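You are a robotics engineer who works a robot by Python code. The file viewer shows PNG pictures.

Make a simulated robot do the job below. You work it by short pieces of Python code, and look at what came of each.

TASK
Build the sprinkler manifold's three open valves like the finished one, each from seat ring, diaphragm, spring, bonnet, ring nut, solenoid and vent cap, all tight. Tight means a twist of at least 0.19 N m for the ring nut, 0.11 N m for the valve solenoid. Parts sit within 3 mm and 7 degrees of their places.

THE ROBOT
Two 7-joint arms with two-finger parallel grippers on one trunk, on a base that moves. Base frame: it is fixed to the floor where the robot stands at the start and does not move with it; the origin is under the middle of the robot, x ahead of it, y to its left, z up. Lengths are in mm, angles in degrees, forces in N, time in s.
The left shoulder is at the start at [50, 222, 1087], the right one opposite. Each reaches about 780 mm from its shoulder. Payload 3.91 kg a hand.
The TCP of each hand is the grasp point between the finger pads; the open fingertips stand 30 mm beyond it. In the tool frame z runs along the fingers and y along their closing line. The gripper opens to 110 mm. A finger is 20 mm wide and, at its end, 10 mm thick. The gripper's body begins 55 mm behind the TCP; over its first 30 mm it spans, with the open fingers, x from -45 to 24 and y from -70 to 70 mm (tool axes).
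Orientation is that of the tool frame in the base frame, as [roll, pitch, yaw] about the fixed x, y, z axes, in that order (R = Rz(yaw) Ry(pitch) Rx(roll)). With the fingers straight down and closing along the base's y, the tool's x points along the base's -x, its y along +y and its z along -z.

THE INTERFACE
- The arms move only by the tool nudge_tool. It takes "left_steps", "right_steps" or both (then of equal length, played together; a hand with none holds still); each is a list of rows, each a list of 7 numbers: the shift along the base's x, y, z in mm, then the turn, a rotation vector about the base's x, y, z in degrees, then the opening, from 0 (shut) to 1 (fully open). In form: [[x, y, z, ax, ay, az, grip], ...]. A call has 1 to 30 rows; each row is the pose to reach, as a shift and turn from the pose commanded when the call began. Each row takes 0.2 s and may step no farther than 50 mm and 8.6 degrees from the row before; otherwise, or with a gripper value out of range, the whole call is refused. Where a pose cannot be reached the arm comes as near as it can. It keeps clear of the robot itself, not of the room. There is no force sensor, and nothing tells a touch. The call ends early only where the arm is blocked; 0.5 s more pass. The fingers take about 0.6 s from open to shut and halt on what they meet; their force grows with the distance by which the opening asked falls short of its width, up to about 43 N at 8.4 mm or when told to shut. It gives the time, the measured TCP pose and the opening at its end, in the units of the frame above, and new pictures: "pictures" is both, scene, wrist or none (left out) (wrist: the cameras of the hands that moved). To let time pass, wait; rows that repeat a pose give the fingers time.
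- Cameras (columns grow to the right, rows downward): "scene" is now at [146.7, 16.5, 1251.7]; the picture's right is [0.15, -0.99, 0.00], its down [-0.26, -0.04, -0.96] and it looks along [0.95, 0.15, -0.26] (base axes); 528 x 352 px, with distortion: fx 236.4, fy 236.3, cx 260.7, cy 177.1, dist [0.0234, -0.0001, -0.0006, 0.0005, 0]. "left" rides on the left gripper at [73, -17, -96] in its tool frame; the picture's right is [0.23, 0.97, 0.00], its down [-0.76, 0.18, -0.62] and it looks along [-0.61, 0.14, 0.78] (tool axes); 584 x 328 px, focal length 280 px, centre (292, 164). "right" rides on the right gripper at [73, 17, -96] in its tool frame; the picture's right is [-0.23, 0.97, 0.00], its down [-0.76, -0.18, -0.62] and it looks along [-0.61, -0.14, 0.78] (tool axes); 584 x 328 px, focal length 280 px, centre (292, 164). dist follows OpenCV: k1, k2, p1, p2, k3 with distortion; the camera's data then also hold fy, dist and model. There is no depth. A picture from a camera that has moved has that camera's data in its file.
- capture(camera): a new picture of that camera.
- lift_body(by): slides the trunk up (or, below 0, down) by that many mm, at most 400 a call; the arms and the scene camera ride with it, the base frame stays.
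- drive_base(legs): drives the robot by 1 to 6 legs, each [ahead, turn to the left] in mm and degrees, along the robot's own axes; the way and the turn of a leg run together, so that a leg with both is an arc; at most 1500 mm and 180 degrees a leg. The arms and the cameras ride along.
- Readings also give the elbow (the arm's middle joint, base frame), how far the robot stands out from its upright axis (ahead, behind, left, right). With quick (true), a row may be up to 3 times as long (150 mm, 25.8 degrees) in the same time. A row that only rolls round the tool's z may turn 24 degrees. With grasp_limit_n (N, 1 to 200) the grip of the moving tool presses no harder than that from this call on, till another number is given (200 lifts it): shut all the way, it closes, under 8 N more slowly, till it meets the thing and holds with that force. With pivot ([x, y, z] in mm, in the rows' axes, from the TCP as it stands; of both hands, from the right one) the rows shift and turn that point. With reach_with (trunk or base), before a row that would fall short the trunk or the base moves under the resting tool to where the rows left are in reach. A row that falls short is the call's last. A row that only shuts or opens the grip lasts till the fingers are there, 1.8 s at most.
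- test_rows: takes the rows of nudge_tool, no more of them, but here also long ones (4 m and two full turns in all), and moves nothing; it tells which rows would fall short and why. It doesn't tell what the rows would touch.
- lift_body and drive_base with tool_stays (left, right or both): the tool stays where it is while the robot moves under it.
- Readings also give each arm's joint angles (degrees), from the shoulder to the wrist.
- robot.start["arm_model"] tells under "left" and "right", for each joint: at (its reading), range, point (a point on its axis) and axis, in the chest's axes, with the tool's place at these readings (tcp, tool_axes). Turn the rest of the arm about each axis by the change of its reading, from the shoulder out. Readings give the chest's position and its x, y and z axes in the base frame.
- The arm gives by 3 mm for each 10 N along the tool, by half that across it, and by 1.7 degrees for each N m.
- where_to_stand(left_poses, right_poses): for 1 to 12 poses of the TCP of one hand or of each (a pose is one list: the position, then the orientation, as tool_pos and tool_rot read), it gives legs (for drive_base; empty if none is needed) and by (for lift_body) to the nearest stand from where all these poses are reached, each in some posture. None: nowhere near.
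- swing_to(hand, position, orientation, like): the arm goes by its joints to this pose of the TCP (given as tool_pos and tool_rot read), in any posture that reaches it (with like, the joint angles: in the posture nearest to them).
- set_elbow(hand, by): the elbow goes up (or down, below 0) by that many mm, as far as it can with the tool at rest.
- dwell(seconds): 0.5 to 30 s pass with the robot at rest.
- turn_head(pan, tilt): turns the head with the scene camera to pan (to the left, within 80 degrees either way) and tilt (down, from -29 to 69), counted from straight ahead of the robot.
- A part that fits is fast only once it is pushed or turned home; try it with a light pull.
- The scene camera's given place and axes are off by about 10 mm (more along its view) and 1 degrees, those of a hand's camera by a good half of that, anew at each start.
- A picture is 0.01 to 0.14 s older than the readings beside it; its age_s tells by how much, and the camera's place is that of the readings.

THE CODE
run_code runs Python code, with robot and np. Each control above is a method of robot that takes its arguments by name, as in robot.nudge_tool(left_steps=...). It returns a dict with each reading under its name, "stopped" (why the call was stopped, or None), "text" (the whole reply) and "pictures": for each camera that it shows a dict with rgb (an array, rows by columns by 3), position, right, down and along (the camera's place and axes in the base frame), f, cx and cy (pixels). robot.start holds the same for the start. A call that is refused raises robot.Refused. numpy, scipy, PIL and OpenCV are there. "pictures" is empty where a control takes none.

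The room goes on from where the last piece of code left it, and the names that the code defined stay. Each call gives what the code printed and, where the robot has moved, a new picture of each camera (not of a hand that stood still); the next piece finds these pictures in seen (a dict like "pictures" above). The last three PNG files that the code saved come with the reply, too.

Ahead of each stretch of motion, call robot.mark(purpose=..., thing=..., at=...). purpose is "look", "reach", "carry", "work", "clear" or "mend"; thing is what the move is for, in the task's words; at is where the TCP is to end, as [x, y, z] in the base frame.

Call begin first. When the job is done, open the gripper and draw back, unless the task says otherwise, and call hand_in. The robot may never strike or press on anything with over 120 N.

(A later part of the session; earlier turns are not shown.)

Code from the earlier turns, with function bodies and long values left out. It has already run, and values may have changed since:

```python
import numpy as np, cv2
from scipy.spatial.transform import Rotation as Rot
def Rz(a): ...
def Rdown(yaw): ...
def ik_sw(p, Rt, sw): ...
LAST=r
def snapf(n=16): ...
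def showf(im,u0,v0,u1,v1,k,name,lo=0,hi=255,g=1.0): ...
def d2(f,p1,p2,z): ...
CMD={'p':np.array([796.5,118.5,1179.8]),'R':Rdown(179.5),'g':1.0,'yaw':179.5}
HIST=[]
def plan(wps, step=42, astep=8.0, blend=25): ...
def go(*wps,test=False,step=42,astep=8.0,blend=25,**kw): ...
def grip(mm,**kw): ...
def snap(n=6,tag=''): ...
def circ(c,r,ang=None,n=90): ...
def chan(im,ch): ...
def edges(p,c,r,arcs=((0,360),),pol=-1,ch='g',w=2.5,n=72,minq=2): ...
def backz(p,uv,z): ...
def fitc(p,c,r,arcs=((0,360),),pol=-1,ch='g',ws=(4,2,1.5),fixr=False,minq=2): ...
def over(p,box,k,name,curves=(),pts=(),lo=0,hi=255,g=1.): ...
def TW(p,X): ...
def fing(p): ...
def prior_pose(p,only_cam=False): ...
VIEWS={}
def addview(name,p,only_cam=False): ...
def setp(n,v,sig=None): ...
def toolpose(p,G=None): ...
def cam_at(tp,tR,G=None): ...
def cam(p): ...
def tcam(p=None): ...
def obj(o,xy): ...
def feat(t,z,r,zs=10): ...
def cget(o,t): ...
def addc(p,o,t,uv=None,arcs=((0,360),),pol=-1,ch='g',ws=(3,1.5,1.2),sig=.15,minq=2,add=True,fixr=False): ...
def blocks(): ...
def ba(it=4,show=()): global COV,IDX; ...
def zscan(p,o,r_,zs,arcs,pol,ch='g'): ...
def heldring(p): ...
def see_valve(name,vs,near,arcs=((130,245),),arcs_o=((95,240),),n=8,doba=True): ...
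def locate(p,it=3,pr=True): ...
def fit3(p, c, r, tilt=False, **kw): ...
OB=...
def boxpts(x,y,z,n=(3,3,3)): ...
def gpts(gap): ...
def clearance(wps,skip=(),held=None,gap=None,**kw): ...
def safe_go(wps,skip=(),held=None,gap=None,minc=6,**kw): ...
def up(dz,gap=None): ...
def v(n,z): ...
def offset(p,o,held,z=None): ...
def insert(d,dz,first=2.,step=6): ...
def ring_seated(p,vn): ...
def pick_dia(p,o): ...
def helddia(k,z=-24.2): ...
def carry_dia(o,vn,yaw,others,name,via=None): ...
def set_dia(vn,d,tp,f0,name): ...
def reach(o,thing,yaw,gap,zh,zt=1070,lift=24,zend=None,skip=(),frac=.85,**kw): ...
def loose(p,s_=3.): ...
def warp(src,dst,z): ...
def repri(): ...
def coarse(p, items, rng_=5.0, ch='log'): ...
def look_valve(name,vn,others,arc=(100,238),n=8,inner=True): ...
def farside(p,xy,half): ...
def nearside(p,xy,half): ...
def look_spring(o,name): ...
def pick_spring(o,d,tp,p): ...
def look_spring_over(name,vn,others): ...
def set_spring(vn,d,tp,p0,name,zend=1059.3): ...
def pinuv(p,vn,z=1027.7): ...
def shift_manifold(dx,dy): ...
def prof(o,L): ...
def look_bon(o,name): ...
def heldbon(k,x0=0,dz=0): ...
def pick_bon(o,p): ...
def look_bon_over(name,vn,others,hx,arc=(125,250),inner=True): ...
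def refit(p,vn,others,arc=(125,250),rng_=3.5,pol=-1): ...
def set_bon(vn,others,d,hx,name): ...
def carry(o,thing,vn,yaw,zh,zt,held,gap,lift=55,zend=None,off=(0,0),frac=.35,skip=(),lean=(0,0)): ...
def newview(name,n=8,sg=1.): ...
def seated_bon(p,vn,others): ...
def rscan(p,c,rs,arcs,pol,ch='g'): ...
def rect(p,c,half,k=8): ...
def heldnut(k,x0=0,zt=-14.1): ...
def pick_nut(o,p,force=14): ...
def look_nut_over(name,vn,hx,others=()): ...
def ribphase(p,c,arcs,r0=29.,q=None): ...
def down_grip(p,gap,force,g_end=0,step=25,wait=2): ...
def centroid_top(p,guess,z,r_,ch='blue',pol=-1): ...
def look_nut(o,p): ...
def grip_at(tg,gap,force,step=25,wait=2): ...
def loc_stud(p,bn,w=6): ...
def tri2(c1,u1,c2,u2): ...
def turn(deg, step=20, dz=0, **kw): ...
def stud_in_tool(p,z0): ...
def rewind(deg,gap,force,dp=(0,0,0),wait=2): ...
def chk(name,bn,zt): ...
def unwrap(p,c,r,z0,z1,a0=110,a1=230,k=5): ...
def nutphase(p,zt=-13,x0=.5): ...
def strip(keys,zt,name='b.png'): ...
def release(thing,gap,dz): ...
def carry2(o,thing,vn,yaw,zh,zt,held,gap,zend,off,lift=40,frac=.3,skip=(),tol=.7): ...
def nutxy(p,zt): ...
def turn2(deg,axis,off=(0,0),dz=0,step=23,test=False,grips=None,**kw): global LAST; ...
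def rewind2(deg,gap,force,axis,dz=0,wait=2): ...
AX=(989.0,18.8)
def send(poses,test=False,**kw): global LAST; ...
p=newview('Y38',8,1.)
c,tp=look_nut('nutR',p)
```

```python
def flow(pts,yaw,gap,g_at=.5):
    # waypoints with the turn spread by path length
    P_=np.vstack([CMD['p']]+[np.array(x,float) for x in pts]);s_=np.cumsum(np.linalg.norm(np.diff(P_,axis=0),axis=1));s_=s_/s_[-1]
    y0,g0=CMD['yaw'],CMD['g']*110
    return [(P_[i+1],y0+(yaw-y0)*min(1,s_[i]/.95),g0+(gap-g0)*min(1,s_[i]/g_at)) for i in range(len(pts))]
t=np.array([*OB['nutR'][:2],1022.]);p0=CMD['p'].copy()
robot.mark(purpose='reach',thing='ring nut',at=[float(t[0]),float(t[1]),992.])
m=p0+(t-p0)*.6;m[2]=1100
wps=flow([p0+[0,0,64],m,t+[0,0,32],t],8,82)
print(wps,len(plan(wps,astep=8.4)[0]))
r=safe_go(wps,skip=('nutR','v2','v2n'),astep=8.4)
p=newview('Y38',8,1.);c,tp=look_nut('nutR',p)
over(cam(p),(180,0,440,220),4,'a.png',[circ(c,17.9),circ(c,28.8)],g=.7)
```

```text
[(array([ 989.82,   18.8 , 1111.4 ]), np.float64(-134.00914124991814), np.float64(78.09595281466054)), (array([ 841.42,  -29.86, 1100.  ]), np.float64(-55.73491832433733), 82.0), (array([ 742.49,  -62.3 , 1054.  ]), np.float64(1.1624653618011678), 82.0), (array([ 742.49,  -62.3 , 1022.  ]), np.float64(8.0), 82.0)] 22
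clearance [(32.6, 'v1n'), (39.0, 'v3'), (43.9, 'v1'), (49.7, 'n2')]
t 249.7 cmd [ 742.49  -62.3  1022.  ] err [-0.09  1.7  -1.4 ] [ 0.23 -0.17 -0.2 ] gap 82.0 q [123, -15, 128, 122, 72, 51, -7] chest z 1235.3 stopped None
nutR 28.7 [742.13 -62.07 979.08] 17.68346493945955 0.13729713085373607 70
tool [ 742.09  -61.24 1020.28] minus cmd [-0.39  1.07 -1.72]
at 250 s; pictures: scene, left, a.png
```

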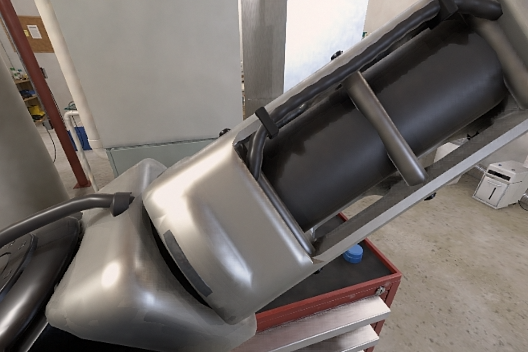

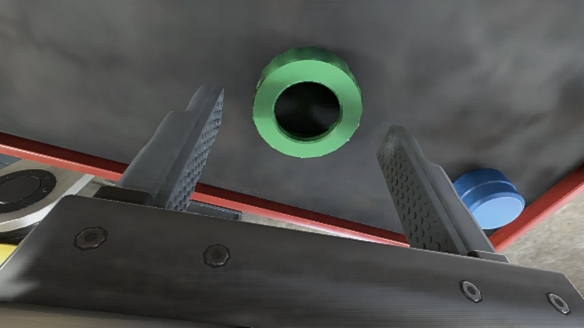

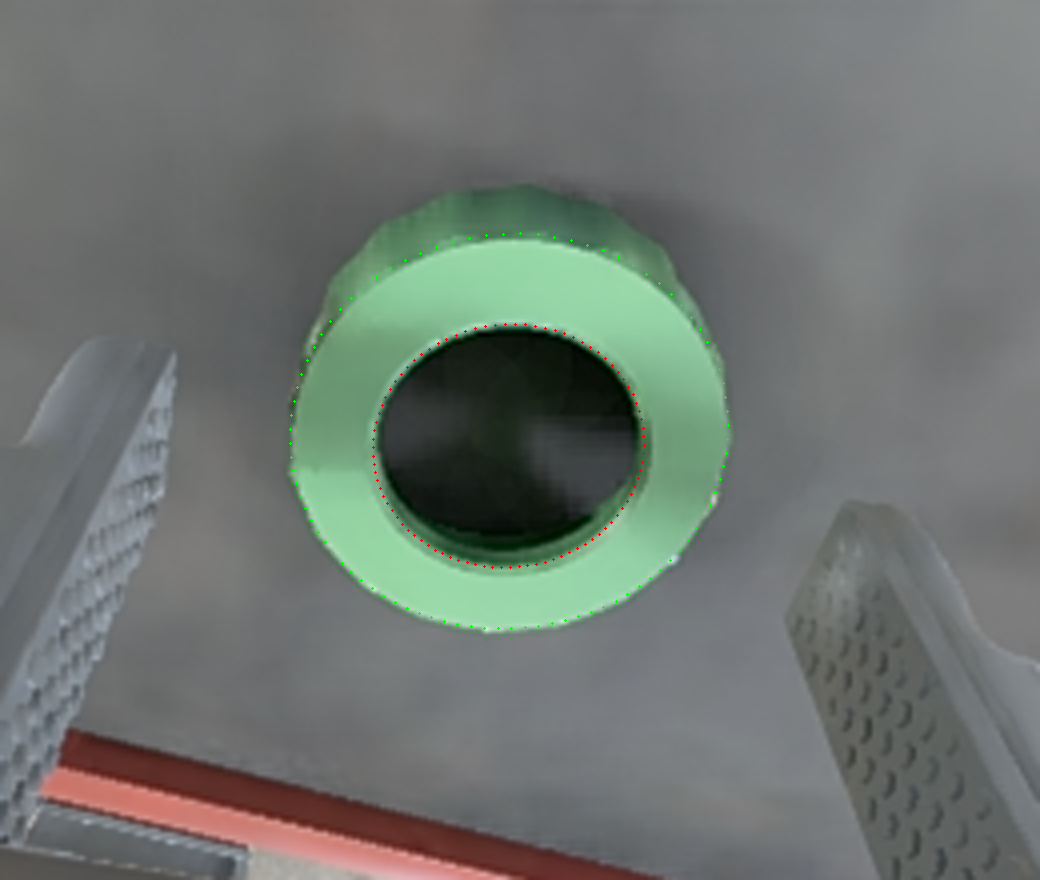

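```python
tg=np.array([c[0]+.1,c[1]-.4,993.3])
r=grip_at(tg,70,24)
p=newview('Y39',6,.8);zt=979.08-toolpose(p)[0][2];print(zt);a,b=heldnut(p,0,zt)
over(tcam(p),(180,20,440,220),4,'a.png',[circ(a['c'],a['r']),circ(b['c'],28.8)],g=.7)
def carry3(o,thing,vn,yaw,zh,zt,held,gap,zend,off,lift=40,frac=.3,skip=(),tol=.7,test=False,xy=None):
    g0=LAST['left_finger_gap'];ob=OB.pop(o,None);p0=CMD['p'].copy();y0=CMD['yaw']
    V=lambda z:v(vn,z) if xy is None else np.r_[xy,z]
    of=Rz(yaw-180)@np.array([off[0],off[1],0.])
    t=V(zt)-of;m=p0+(t-p0)*frac;m[2]=zt-4
    if test:
        wps=flow([p0+[0,0,lift],m,t,V(zh)-of],yaw,0);clearance(wps,(vn,)+tuple(skip),held,gap);print(go(*wps,test=True,astep=8.4),len(plan(wps,astep=8.4)[0]))
        if ob is not None: OB[o]=ob
        return
    robot.mark(purpose='carry',thing=thing,at=V(zend).tolist())
    send([(p0+[0,0,z],CMD['R'],0) for z in (7,22,lift)])
    assert abs(LAST['left_finger_gap']-g0)<tol,'lost'
    wps=flow([m,t,V(zh+3)-of],yaw,0)
    assert clearance(wps,(vn,)+tuple(skip),held,gap)>=6
    t_=go(*wps,test=True,astep=8.4);assert t_.startswith('every row'),t_
    ps,yw=plan(wps,astep=8.4);ps+=[(V(zh+1)-of,Rdown(yaw),0),(V(zh)-of,Rdown(yaw),0)]
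    r=send(ps,pictures='wrist');CMD['yaw']=yw;return r
for yw in (160,166,172): carry3('nutR','ring nut','v3',yw,1080,1122,(30,37),58,1048,(0,.2),test=True)
```

```text
t 250.9 cmd [742.23 -62.47 993.3 ] err [-0.03  1.87 -0.6 ] [ 0.31 -0.06 -0.2 ] gap 69.5 q [120, -12, 131, 122, 77, 48, -10] chest z 1235.3 stopped None
t 252.0 cmd [742.23 -62.47 993.3 ] err [-0.03  1.77 -0.6 ] [ 0.31 -0.06 -0.2 ] gap 57.6 q [120, -13, 131, 122, 77, 48, -10] chest z 1235.3 stopped None
-14.107857484278838
hole [  0.69   0.1  -14.11] 17.87 71 outer far [  1.52   0.46 -14.11] 16
clearance [(39.2, 'capM'), (46.1, 'n3'), (50.6, 'v2n'), (54.9, 'v2')]
every row is in reach 19
clearance [(39.2, 'capM'), (46.3, 'n3'), (50.1, 'v2n'), (54.0, 'v2')]
every row is in reach 20
clearance [(39.0, 'capM'), (46.4, 'n3'), (50.3, 'v2n'), (54.0, 'v2')]
left hand would fall short: row 21 (row 21: joint 7 at its end (1 is at the shoulder); short by 4.0 mm and 1.0 degrees; another posture of the arm reaches the last pose; with reach_with the robot looks for a place from which the rows are in reach) 21
at 252 s; pictures: scene, left, a.png
```

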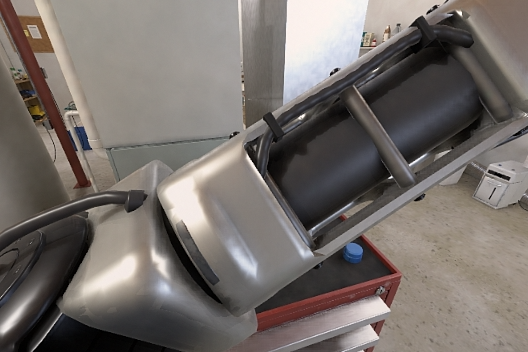

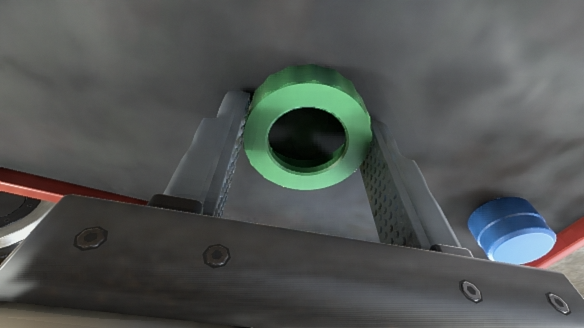

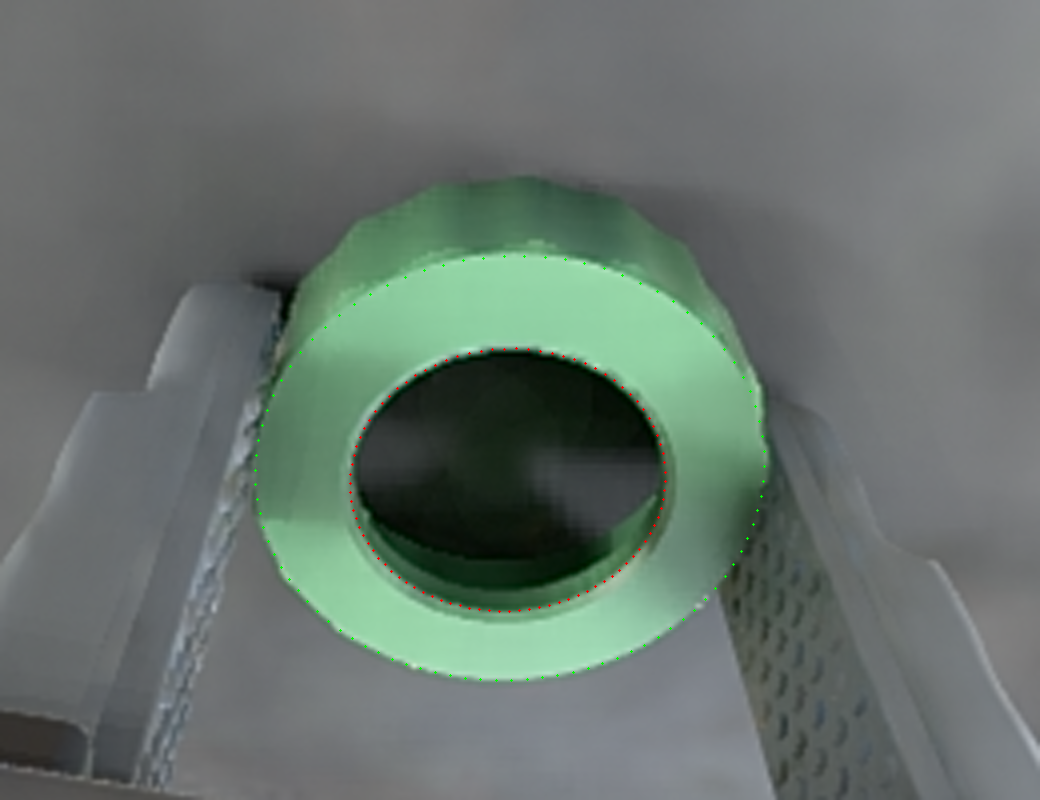

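```python
hx=.8
carry3('nutR','ring nut','v3',164,1080,1122,(30,37),58,1048,(hx,.2))
p,d,tp=look_nut_over('Y40','v3',hx);print(LAST["left joints allow a turn about the tool's z of"])
```

```text
t 253.1 cmd [ 742.23  -62.47 1033.3 ] err [-1.43  1.07  0.8 ] [ 0.31 -0.06 -0.2 ] gap 57.6 q [125, -16, 126, 123, 71, 53, -6] chest z 1235.3 stopped None
clearance [(39.0, 'capM'), (48.4, 'n3'), (50.9, 'v2n'), (54.5, 'v2')]
t 257.7 cmd [ 991.85  -99.88 1080.  ] err [-0.15 -1.72  1.3 ] [-0.07  0.12 -0.2 ] gap 57.6 q [101, 22, 99, 52, 74, 86, 167] chest z 1235.4 stopped None
Y40 b3 studv [ 991.87 -100.43 1062.6 ] r 5.73 rms 0.07 n 36 d [-0.31  0.27]
 located [ 991.8  -102.02 1081.89] minus cmd [-0.05 -2.14  1.89] rot [-0.03  0.19 -0.21] view corr [ 0.09 -0.28  0.32]
hole [  0.37   0.09 -14.1 ] 18.14 63 outer far [  1.17   0.53 -14.1 ] 16
tool [ 991.8  -102.02 1081.89] minus cmd [-0.05 -2.14  1.89] held at [ 992.54 -102.06 1056.89] to go [0.13 2.16] tilt [-0.03  0.19 -0.21]
[360.0, 0.0]
at 258 s; pictures: scene, left, b.png
```

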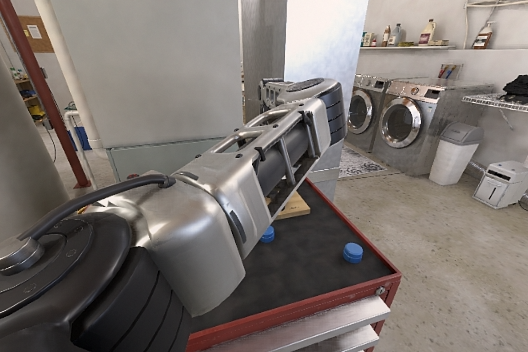

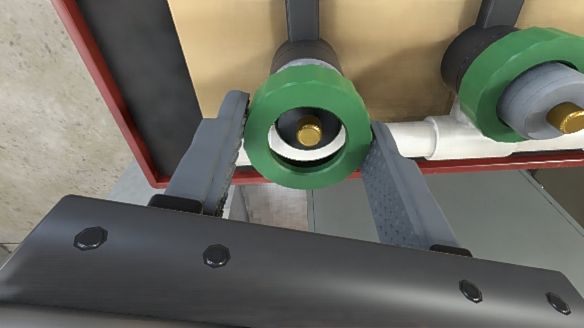

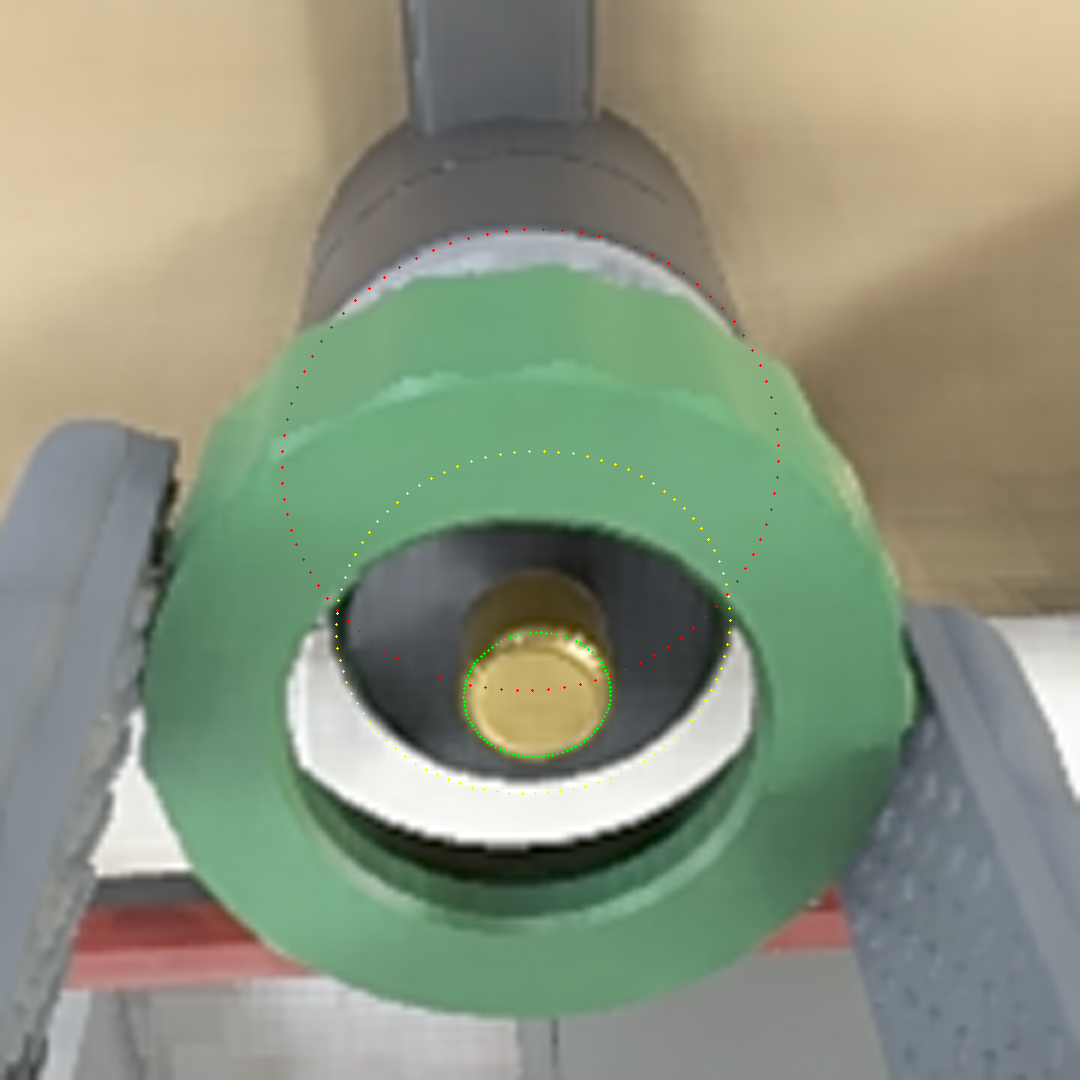

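```python
r=insert((-.5,1.0),-27.5,first=2,step=6.5)
p=chk('Y41','b3',-14.);offset(p,'v3',[hx,.2,-25]);print(nutxy(p,-14.1),nutxy(VIEWS['Y40'],-14.1))
for dg in (370,376,382): print(dg,turn2(dg,(992.4,-99.5),(.6,.2),dz=-1,test=True))
```

```text
t 259.0 cmd [ 991.35  -98.88 1052.5 ] err [ 2.45 -0.22  4.5 ] [-0.19  0.06 -0.3 ] gap 57.3 q [98, 23, 101, 52, 75, 84, 166] chest z 1237.1 stopped None
Y41 rib phase 10.5 amp 1.04 bottom -35.4
Y41 b3 studv [ 994.39  -99.04 1062.6 ] r 5.73 rms 0.05 n 36 d [2.22 1.66]
 located [ 992.22 -101.05 1055.39] minus cmd [ 0.87 -2.16  2.89] rot [-0.13  0.14 -0.32] view corr [-1.32 -1.63 -0.97]
[360.0, 0.0]
tool [ 992.22 -101.05 1055.39] minus cmd [ 0.87 -2.16  2.89] held at [ 992.98 -101.13 1030.38] to go [-0.31  1.23] tilt [-0.13  0.14 -0.32]
[ -0.4    0.17 -14.1 ] [  0.2   -0.01 -14.1 ]
370 left hand would fall short: row 17 (row 17: joint 3, 7 at its end (1 is at the shoulder); short by 1.0 mm and 10.0 degrees; another posture of the arm reaches the last pose; with reach_with the robot looks for a place from which the rows are in reach)
376 left hand would fall short: row 17 (row 17: joint 3, 7 at its end (1 is at the shoulder); short by 2.0 mm and 16.0 degrees; another posture of the arm reaches the last pose; with reach_with the robot looks for a place from which the rows are in reach)
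382 left hand would fall short: row 17 (row 17: joint 3, 7 at its end (1 is at the shoulder); short by 2.0 mm and 22.0 degrees; another posture of the arm reaches the last pose; with reach_with the robot looks for a place from which the rows are in reach)
at 259 s; pictures: scene, left, a.png
```

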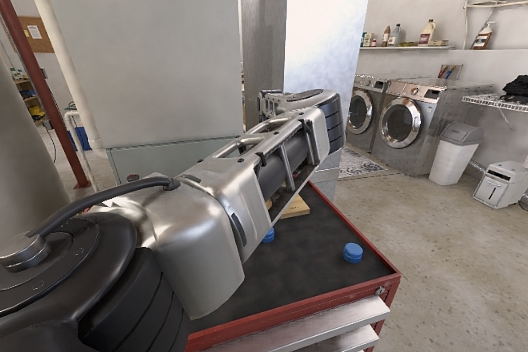

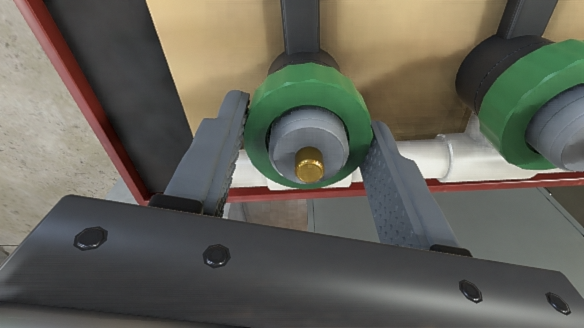

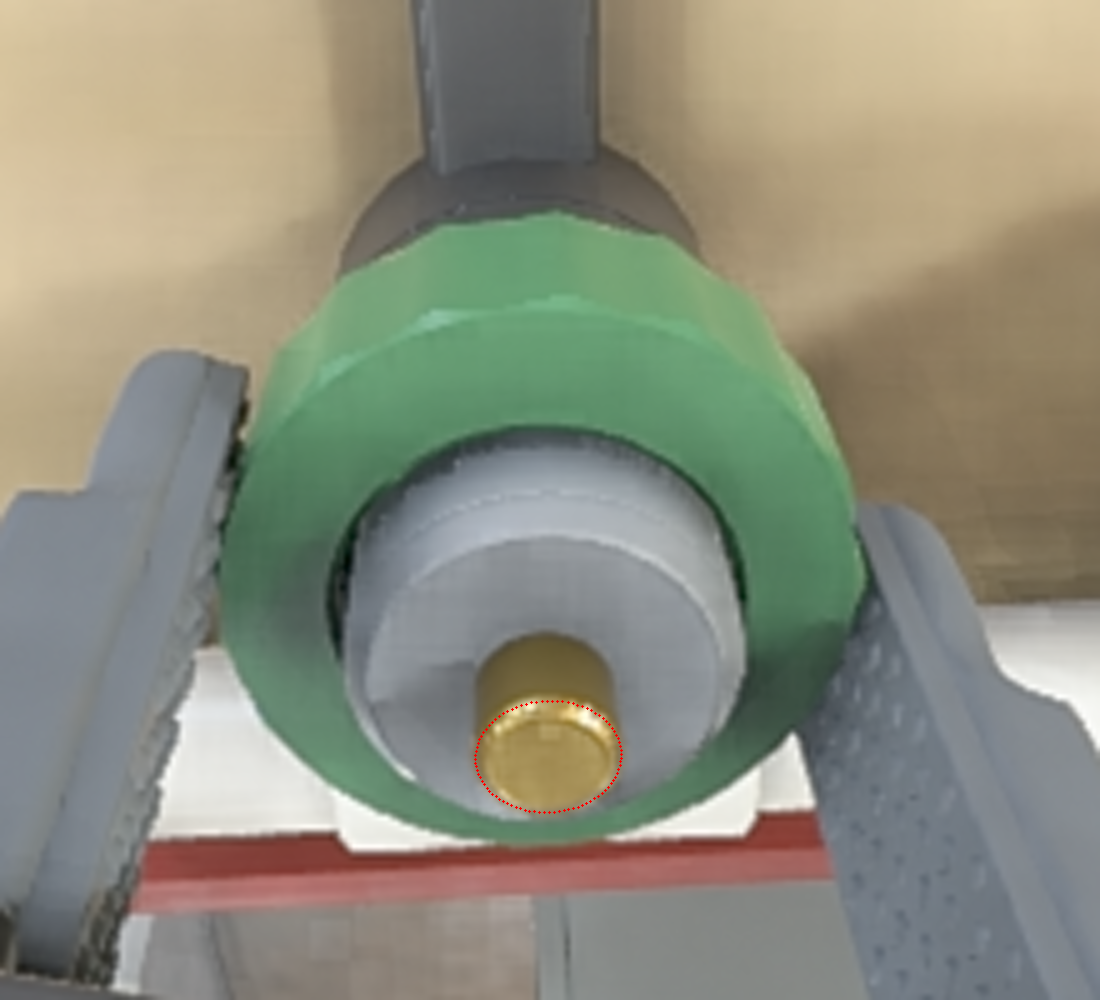

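```python
AX=(992.3,-99.2)
def maxturn(sign,axis,off=(0,.2),dz=0,lo=340,hi=392,step=23.9):
    while hi-lo>1:
        m=(lo+hi)//2
        if turn2(sign*m,axis,off,dz=dz,test=True,step=step).startswith('every'): lo=m
        else: hi=m
    return lo
mx=maxturn(1,AX,dz=-.8,step=23);print(mx)
robot.mark(purpose='work',thing='ring nut',at=[992.6,-99.9,1048.])
TOT=mx-2
r=turn2(TOT,AX,(0,.2),dz=-.8,pictures='wrist')
p=chk('Y42','b3',-14.);strip(['Y41','Y42'],-14.);print(nutxy(p,-14.1))
```

```text
362
t 263.1 cmd [ 992.24  -99.39 1051.7 ] yaw -196.0 err [-0.54  0.69  1.  ] [ 0.11 -0.34  0.1 ] gap 57.2 q [124, 37, 146, 53, 11, 64, -173] allow [0.0, -360.0] stopped None
Y42 rib phase 10.9 amp 0.96 bottom -35.2
Y42 b3 studv [ 992.06  -98.95 1062.6 ] r 5.73 rms 0.05 n 36 d [-0.12  1.76]
 located [ 991.99 -101.02 1053.26] minus cmd [-0.25 -1.62  1.56] rot [ 0.06 -0.27  0.03] view corr [ 0.03 -1.75  0.08]
[0.0, -360.0]
[ -0.2    0.22 -14.1 ]
at 263 s; pictures: scene, a.png, b.png
```

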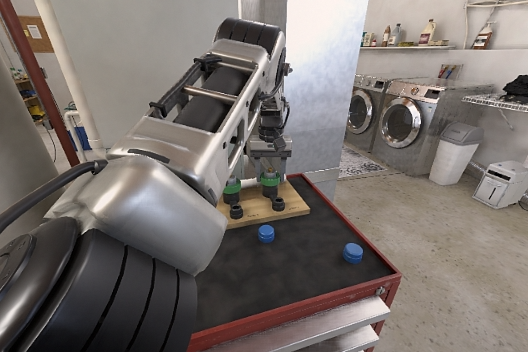

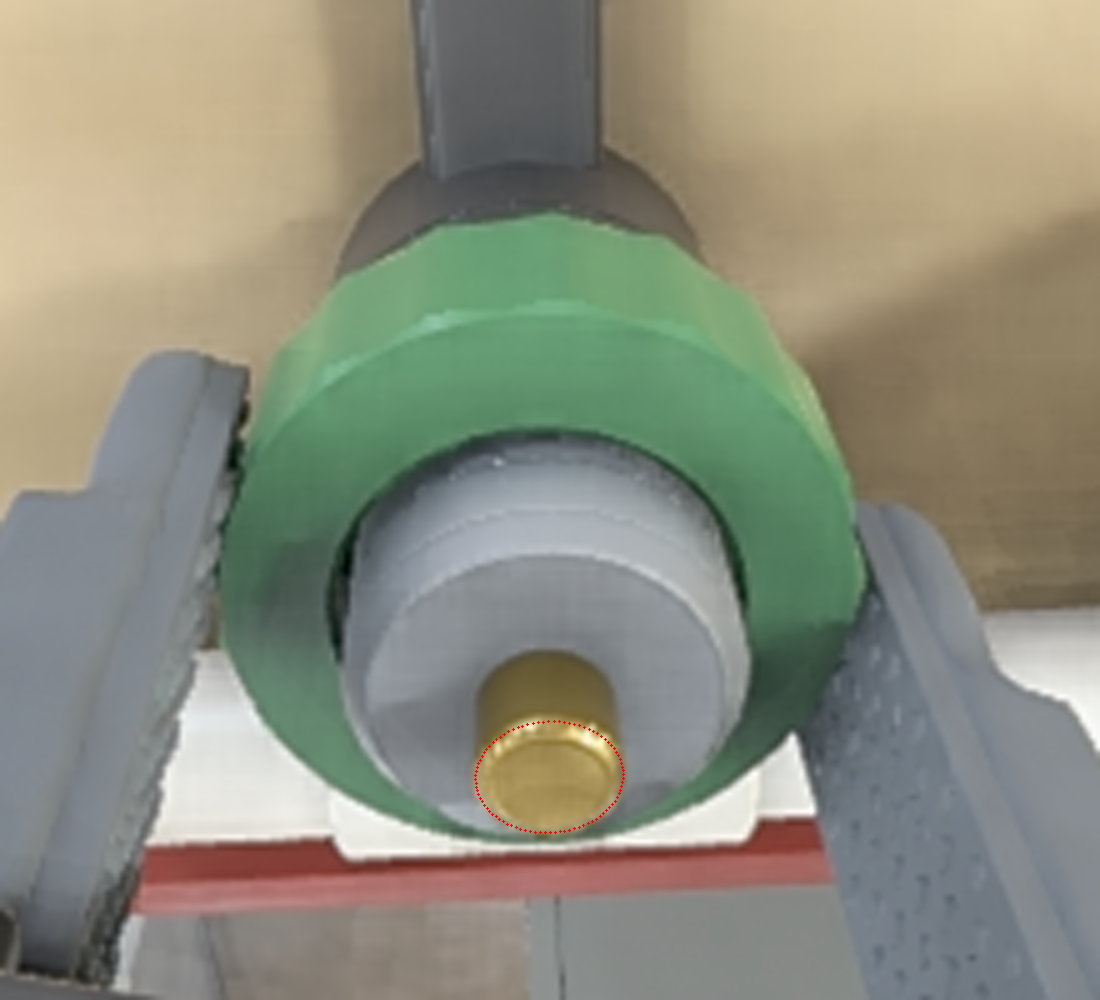

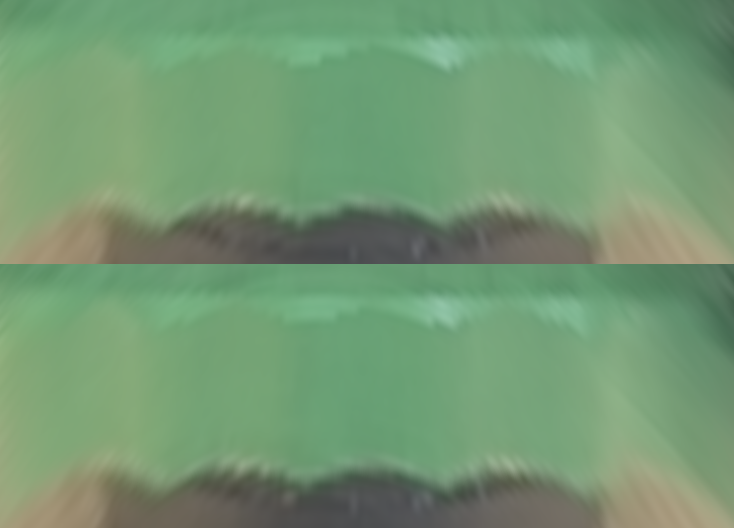

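```python
AX=(992.0,-98.8)
mb=maxturn(-1,AX,off=(0,0),dz=-.5);print(mb)
r=rewind2(min(mb-2,370),71,10,AX,dz=-.5)
p=chk('Y43','b3',-12);print(nutxy(p,-11.5))
AX=(992.3,-99.2)
mx=maxturn(1,AX,dz=-2,step=23);print(mx)
```

```text
370
t 263.8 cmd [ 992.24  -99.39 1051.7 ] err [0.06 1.09 2.  ] [ 0.11 -0.34  0.5 ] gap 71.1 q [124, 37, 146, 54, 11, 63, -173] chest z 1237.3 stopped None
t 267.9 cmd [ 992.   -98.8 1051.2] yaw 172.0 err [ 0.6  0.  -0.6] [ 0.1  -0.01 -0.6 ] gap 71.1 q [90, 22, 90, 53, 90, 90, 173] allow [340.0, 0.0] stopped None
t 269.4 cmd [ 992.   -98.8 1051.2] err [ 0.5 -0.1 -0.7] [-0.   0.  -0.6] gap 58.4 q [90, 22, 90, 53, 90, 90, 173] chest z 1239.1 stopped None
Y43 rib phase 3.7 amp 0.89 bottom -30.9
Y43 b3 studv [ 993.47  -98.49 1062.6 ] r 5.73 rms 0.08 n 36 d [1.29 2.22]
 located [ 992.19 -101.   1049.37] minus cmd [ 0.19 -2.2  -1.83] rot [ 0.06 -0.   -0.59] view corr [-0.41 -2.06 -0.88]
[340.0, 0.0]
[  0.53   0.4  -11.5 ]
369
at 269 s; pictures: scene, left, a.png
```

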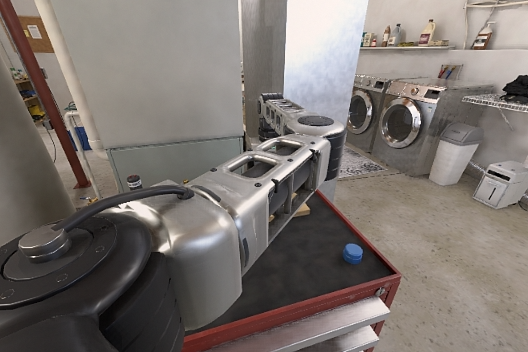

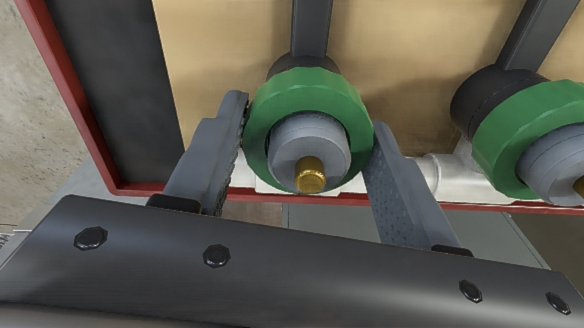

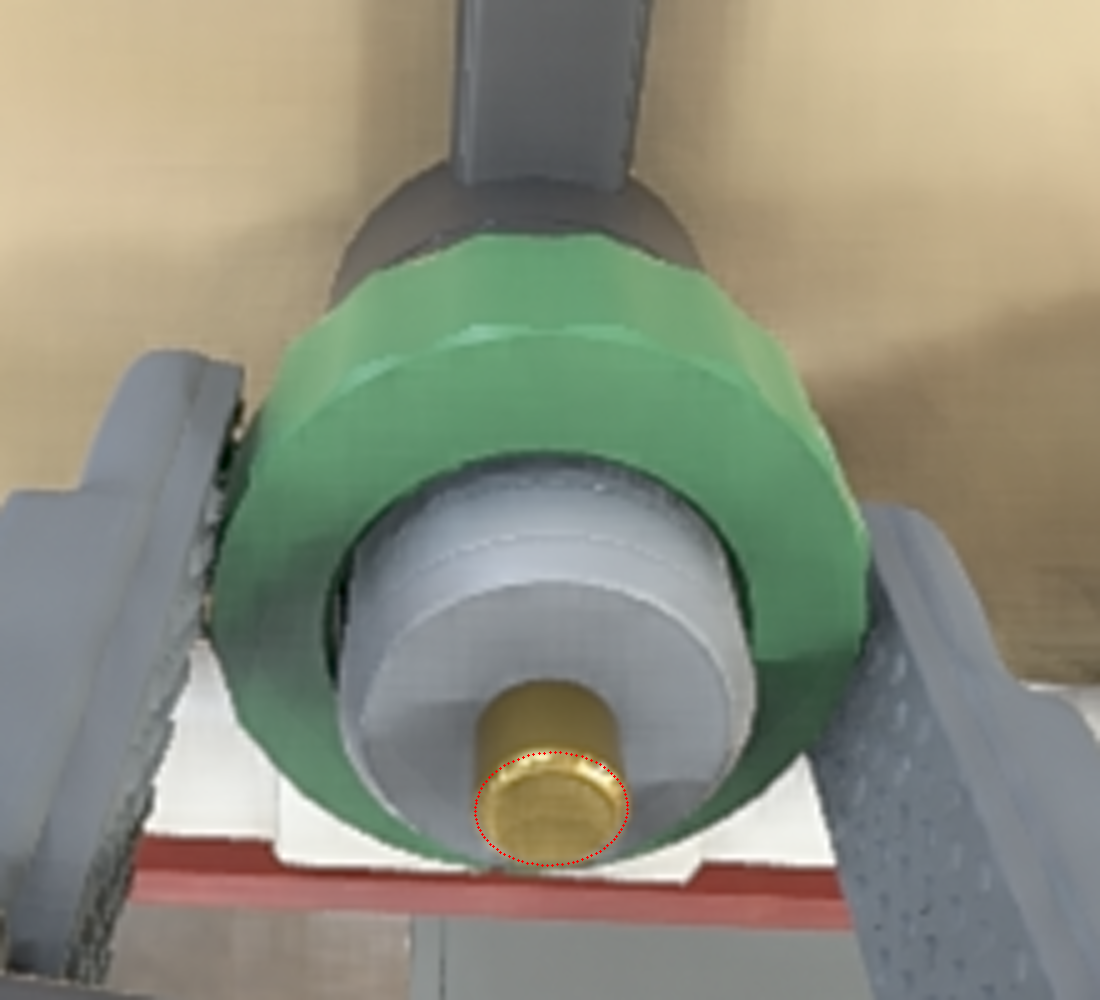

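```python
AX=(992.3,-99.1)
r=turn2(367,AX,(0.2,.2),dz=-2,pictures='wrist');TOT+=367
p=chk('Y44','b3',-11)
r=rewind2(367,71,10,(992.1,-98.9),dz=.3)
p=chk('Y45','b3',-11);print(nutxy(p,-11));strip(['Y43','Y44','Y45'],-11)
print(maxturn(1,AX,dz=-2,step=23))
```

```text
t 274.1 cmd [ 992.06  -99.24 1049.2 ] yaw -195.0 err [0.84 2.54 0.  ] [ 0.39 -0.11 -0.5 ] gap 58.6 q [123, 37, 146, 53, 12, 64, -173] allow [0.0, -360.0] stopped None
Y44 rib phase 4.3 amp 0.96 bottom -30.8
Y44 b3 studv [ 993.85  -96.27 1062.6 ] r 5.73 rms 0.22 n 36 d [1.67 4.43]
 located [ 992.44 -101.07 1047.39] minus cmd [ 0.38 -1.83 -1.81] rot [ 0.42 -0.08 -0.53] view corr [ 0.04 -4.34 -1.63]
[0.0, -360.0]
t 274.7 cmd [ 992.06  -99.24 1049.2 ] err [-1.46 -1.16 -0.1 ] [ 0.   0.  -0.4] gap 71.3 q [123, 37, 146, 53, 12, 64, -173] chest z 1236.1 stopped None
t 278.9 cmd [ 992.1  -98.9 1049.5] yaw 172.0 err [ 0.4 -0.3  0.2] [-0.1   0.01 -0.5 ] gap 71.3 q [90, 22, 90, 53, 90, 90, 173] allow [340.0, 0.0] stopped None
t 280.6 cmd [ 992.1  -98.9 1049.5] err [0.2 0.7 0.3] [ 0.1  -0.01 -0.6 ] gap 58.1 q [90, 22, 90, 53, 90, 90, 172] chest z 1236.0 stopped None
Y45 rib phase 16.7 amp 0.92 bottom -33.8
Y45 b3 studv [ 993.1   -97.97 1062.6 ] r 5.73 rms 0.06 n 36 d [0.92 2.73]
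 located [ 992.66 -101.06 1049.26] minus cmd [ 0.56 -2.16 -0.24] rot [ 0.08  0.06 -0.65] view corr [-0.18 -2.59 -0.75]
[340.0, 0.0]
[ -1.09  -0.02 -11.  ]
365
at 281 s; pictures: scene, a.png, b.png
```

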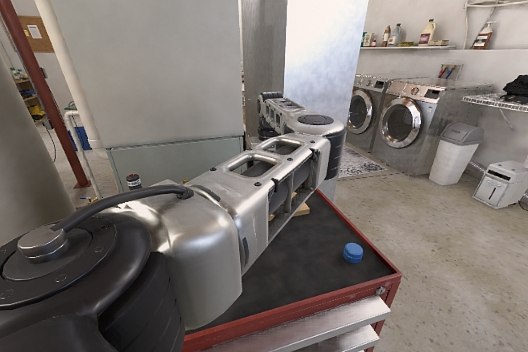

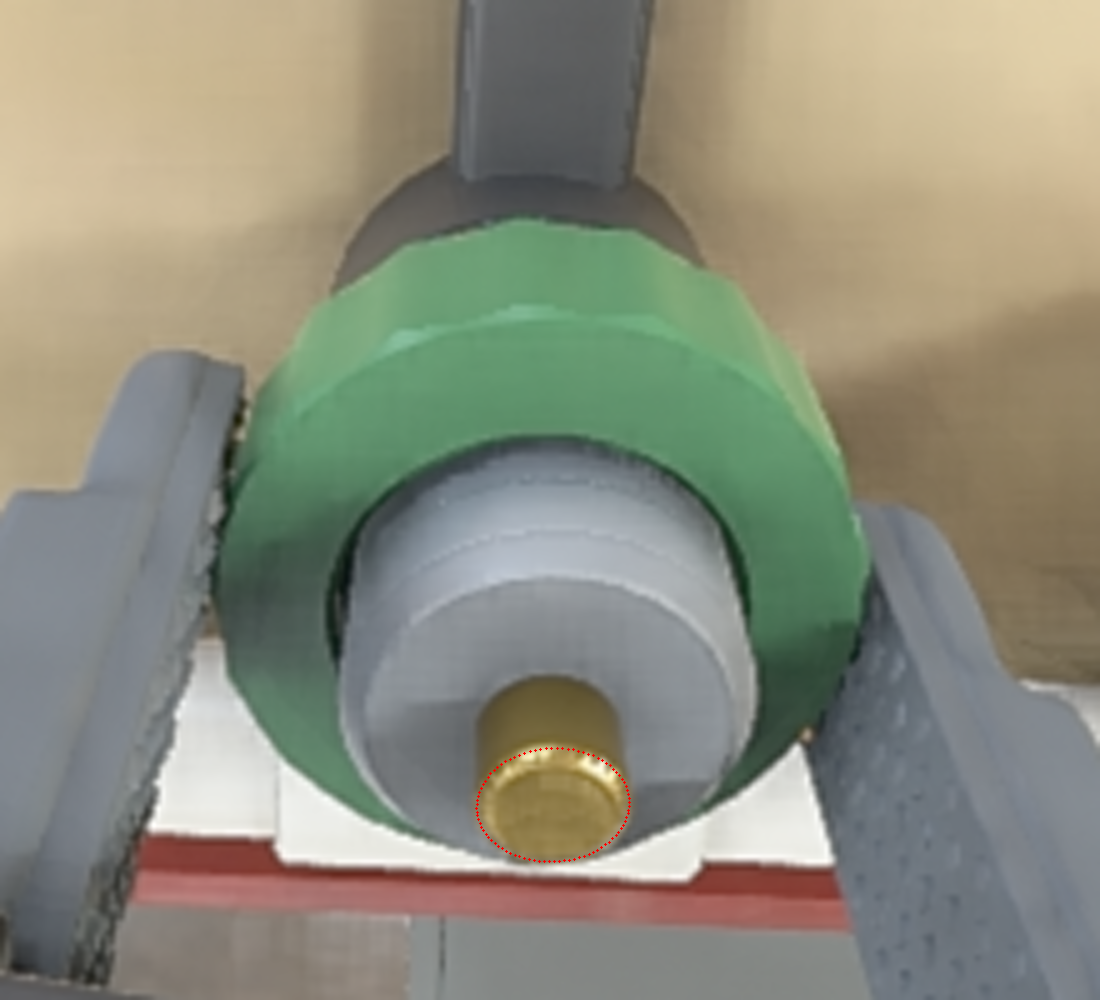

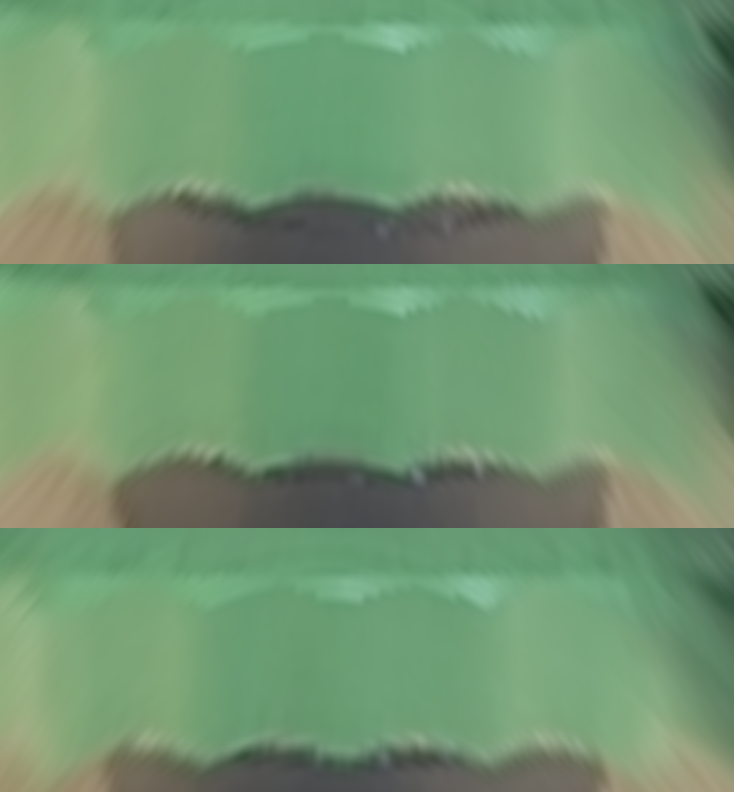

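```python
AX=(992.2,-99.3)
r=turn2(355,AX,(-.5,.2),dz=-1.8,pictures='wrist')
p=chk('Y46','b3',-11.5)
r=send([(CMD['p'],CMD['R'],0)],grasp_limit_n=20)
t=turn2(8,AX,(-.5,.2),step=4,test=True);print(t);assert t.startswith('every')
r=turn2(8,AX,(-.5,.2),step=4,pictures='wrist')
p=chk('Y47','b3',-11.5);strip(['Y45','Y46','Y47'],-11.5)
```

```text
t 285.1 cmd [ 992.69  -99.53 1047.7 ] yaw -183.0 err [2.41 0.53 0.2 ] [-0.21 -0.09 -0.5 ] gap 58.0 q [67, 29, 52, 52, 140, 111, -173] allow [0.0, -350.0] stopped None
Y46 rib phase 18.8 amp 0.84 bottom -34.3
Y46 b3 studv [ 994.42  -99.05 1062.6 ] r 5.73 rms 0.10 n 36 d [2.25 1.65]
 located [ 994.01 -100.51 1046.09] minus cmd [ 1.32 -0.98 -1.61] rot [-0.19 -0.06 -0.63] view corr [-0.8  -1.28 -1.45]
[0.0, -350.0]
t 285.6 cmd [ 992.69  -99.53 1047.7 ] err [2.31 0.53 0.2 ] [-0.21 -0.19 -1.  ] gap 58.0 q [67, 29, 52, 52, 140, 111, -173] chest z 1237.6 stopped None
every row is in reach
t 286.4 cmd [ 992.65  -99.59 1047.7 ] yaw -191.0 err [2.15 0.49 0.2 ] [-0.22 -0.06  0.6 ] gap 58.0 q [60, 35, 39, 52, 159, 115, -172] allow [0.0, -360.0] stopped None
Y47 rib phase 1.7 amp 0.91 bottom -34.1
Y47 b3 studv [ 995.26  -98.88 1062.6 ] r 5.73 rms 0.21 n 36 d [3.08 1.82]
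 located [ 993.62 -100.86 1046.59] minus cmd [ 0.97 -1.27 -1.11] rot [-0.15 -0.08  0.51] view corr [-1.02 -1.56 -1.96]
[0.0, -360.0]
at 286 s; pictures: scene, a.png, b.png
```

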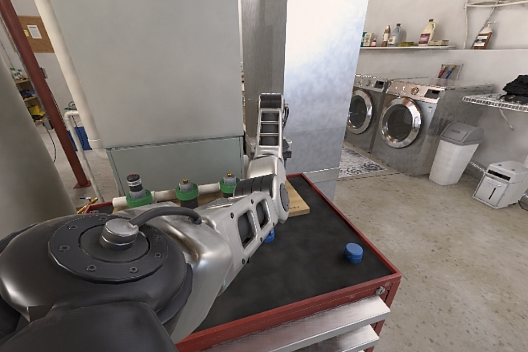

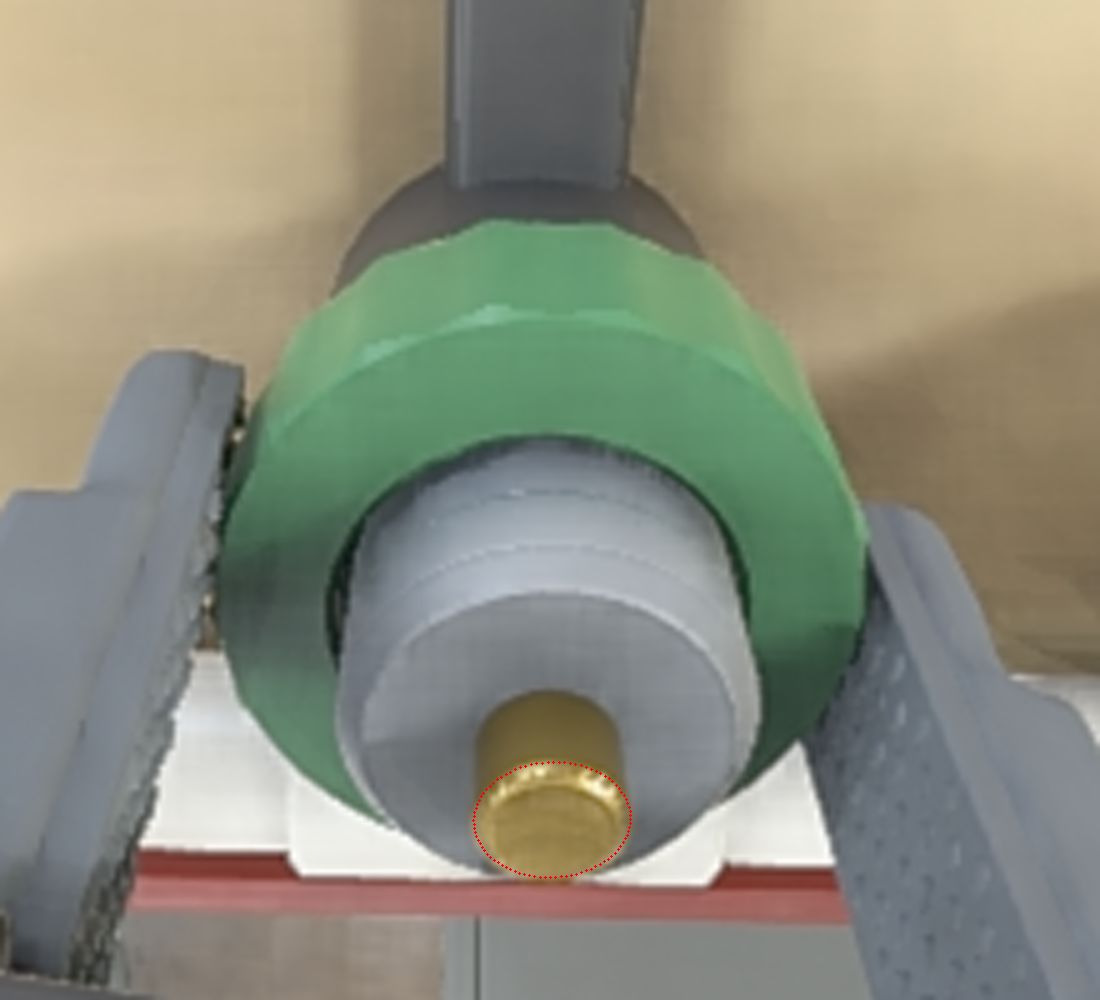

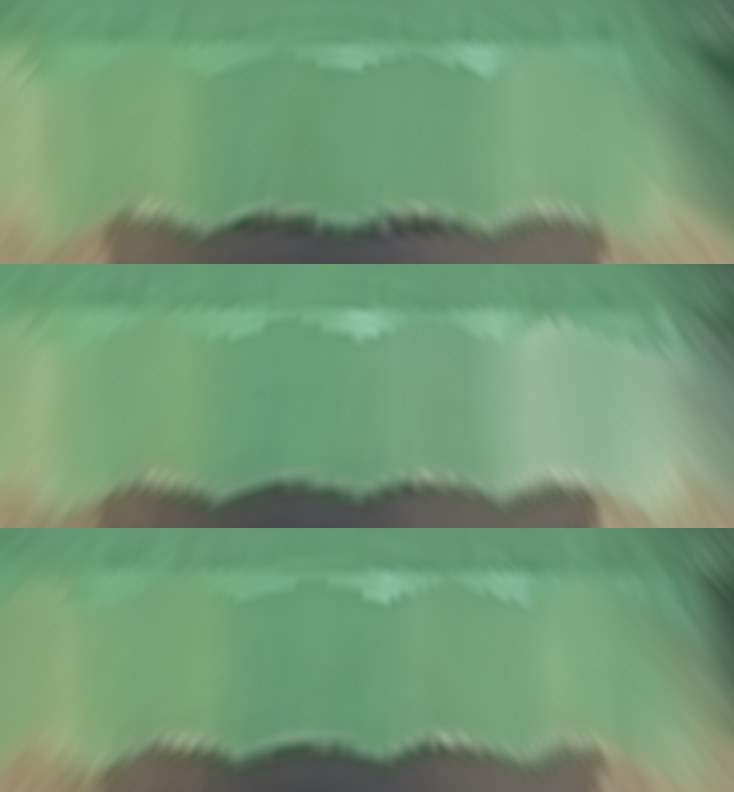

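```python
print(LAST['left_elbow'],LAST['left_joint angles'])
for dg in (3,5,8): print(dg,turn2(dg,AX,(-.5,.2),step=4,test=True))
print([ (j['range']) for j in robot.start['arm_model']['left']['joints']] if 'joints' in robot.start['arm_model']['left'] else robot.start['arm_model']['left'])
```

```text
[742.2, -4.5, 1133.0] [60.3, 34.9, 39.0, 52.1, 159.0, 114.9, -171.9]
3 every row is in reach
5 left hand would fall short: row 2 (row 2: joint 5, 6, 7 at its end (1 is at the shoulder); short by 2.0 mm and 3.0 degrees; another posture of the arm reaches the last pose; with reach_with the robot looks for a place from which the rows are in reach)
8 left hand would fall short: row 2 (row 2: joint 5, 6, 7 at its end (1 is at the shoulder); short by 2.0 mm and 6.0 degrees; another posture of the arm reaches the last pose; with reach_with the robot looks for a place from which the rows are in reach)
{'at': [-15.15, 146.67, 53.91, 79.24, 144.77, -114.8, 38.27], 'range': [[-66.0, 170.0], [-23.0, 147.0], [-147.0, 147.0], [2.0, 144.0], [-164.0, 164.0], [-115.0, 115.0], [-172.0, 172.0]], 'point': [[50.0, 157.8, 0.0], [50.0, 222.2, 0.0], [69.5, 271.3, 72.0], [128.7, 372.3, 245.5], [196.1, 333.9, 299.1], [335.8, 224.1, 381.4], [335.9, 224.0, 326.4]], 'axis': [[0.0, -1.0, 0.0], [0.9653, 0.0, -0.2613], [-0.2183, -0.5495, -0.8065], [0.6954, 0.4922, -0.5236], [-0.7134, 0.5607, -0.4204], [-0.618, -0.7862, 0.0002], [-0.0007, 0.0007, 1.0]], 'slides': [False, False, False, False, False, False, False], 'tcp': [336.0, 223.9, 191.4], 'tool_axes': [[-1.0, -0.0016, -0.0007], [-0.0016, 1.0, -0.0007], [0.0007, -0.0007, -1.0]]}
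at 286 s; pictures: scene
```

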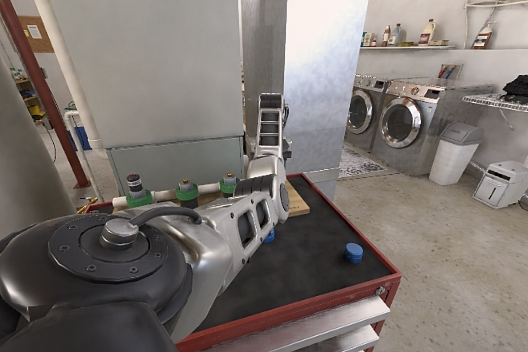

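```python
def elbow(by):
    global LAST
    r=robot.set_elbow(hand='left',by=by);LAST=r
    print('elbow',r['left_elbow'],np.round(r['left_joint angles']),'err',np.array(r['left_tool_pos'])-CMD['p'],r['left_tool_rot'],r['stopped']);return r
send([(CMD['p'],CMD['R'],74/110)],grasp_limit_n=200)
r=turn2(-160,(992.4,-99.3),step=23.9)
print(LAST['left_elbow'])
```

```text
t 287.0 cmd [ 992.65  -99.59 1047.7 ] err [1.95 0.09 0.1 ] [-0.12 -0.08 -0.5 ] gap 74.3 q [60, 35, 39, 52, 159, 115, -173] chest z 1236.2 stopped None
t 288.9 cmd [ 992.4  -99.3 1047.7] yaw -31.0 err [ 1.7  0.1 -0.1] [-0.03  0.14 -0.5 ] gap 74.3 q [79, 24, 72, 52, 112, 101, -28] allow [150.0, -200.0] stopped None
[711.4, -65.6, 1190.3]
at 289 s; pictures: scene, left
```

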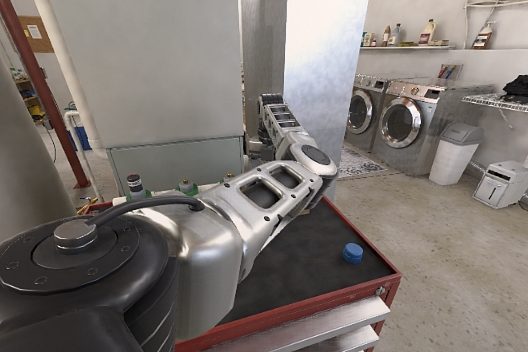

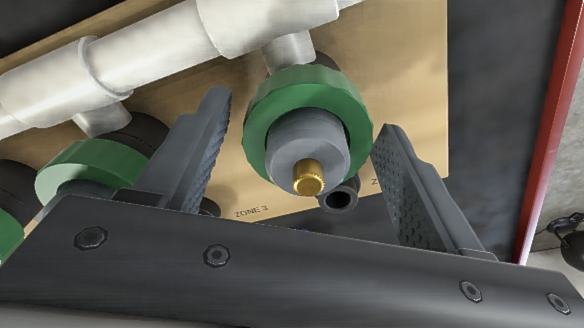

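```python
elbow(100)
r=send([(CMD['p'],CMD['R'],0)]*3,grasp_limit_n=20)
p=chk('Y48','b3',-11.5)
r=turn2(8,(992.4,-99.3),(0,0),step=4,pictures='wrist')
p=chk('Y49','b3',-11.5);strip(['Y48','Y49'],-11.5)
```

```text
elbow [712.7, -61.8, 1284.0] [101.  24. 108.  52.  68.  79. -28.] err [ 1.6  0.  -0.1] [179.8, 0.0, -31.7] None
t 291.9 cmd [ 992.4  -99.3 1047.7] err [ 1.8  0.2 -0.1] [-0.12  0.19 -0.6 ] gap 57.8 q [101, 23, 107, 52, 69, 79, -28] chest z 1240.5 stopped None
Y48 rib phase 3.2 amp 1.04 bottom -33.5
Y48 b3 studv [ 992.92  -99.54 1062.6 ] r 5.73 rms 0.24 n 37 d [0.75 1.16]
 located [ 991.1  -100.7  1046.65] minus cmd [-1.3  -1.4  -1.05] rot [-0.07  0.09 -0.62] view corr [-1.61 -1.02 -0.82]
[150.0, -200.0]
t 292.8 cmd [ 992.4  -99.3 1047.7] yaw -39.0 err [ 1.   0.9 -0.4] [ 0.  -0.   0.2] gap 57.8 q [101, 24, 108, 52, 68, 79, -35] allow [140.0, -210.0] stopped None
Y49 rib phase 10.8 amp 0.90 bottom -31.9
Y49 b3 studv [ 992.66  -98.59 1062.6 ] r 5.73 rms 0.19 n 36 d [0.49 2.11]
 located [ 991.22 -100.91 1046.25] minus cmd [-1.18 -1.61 -1.45] rot [0.06 0.04 0.15] view corr [-1.4  -1.64 -1.02]
[140.0, -210.0]
at 293 s; pictures: scene, left, a.png, b.png
```

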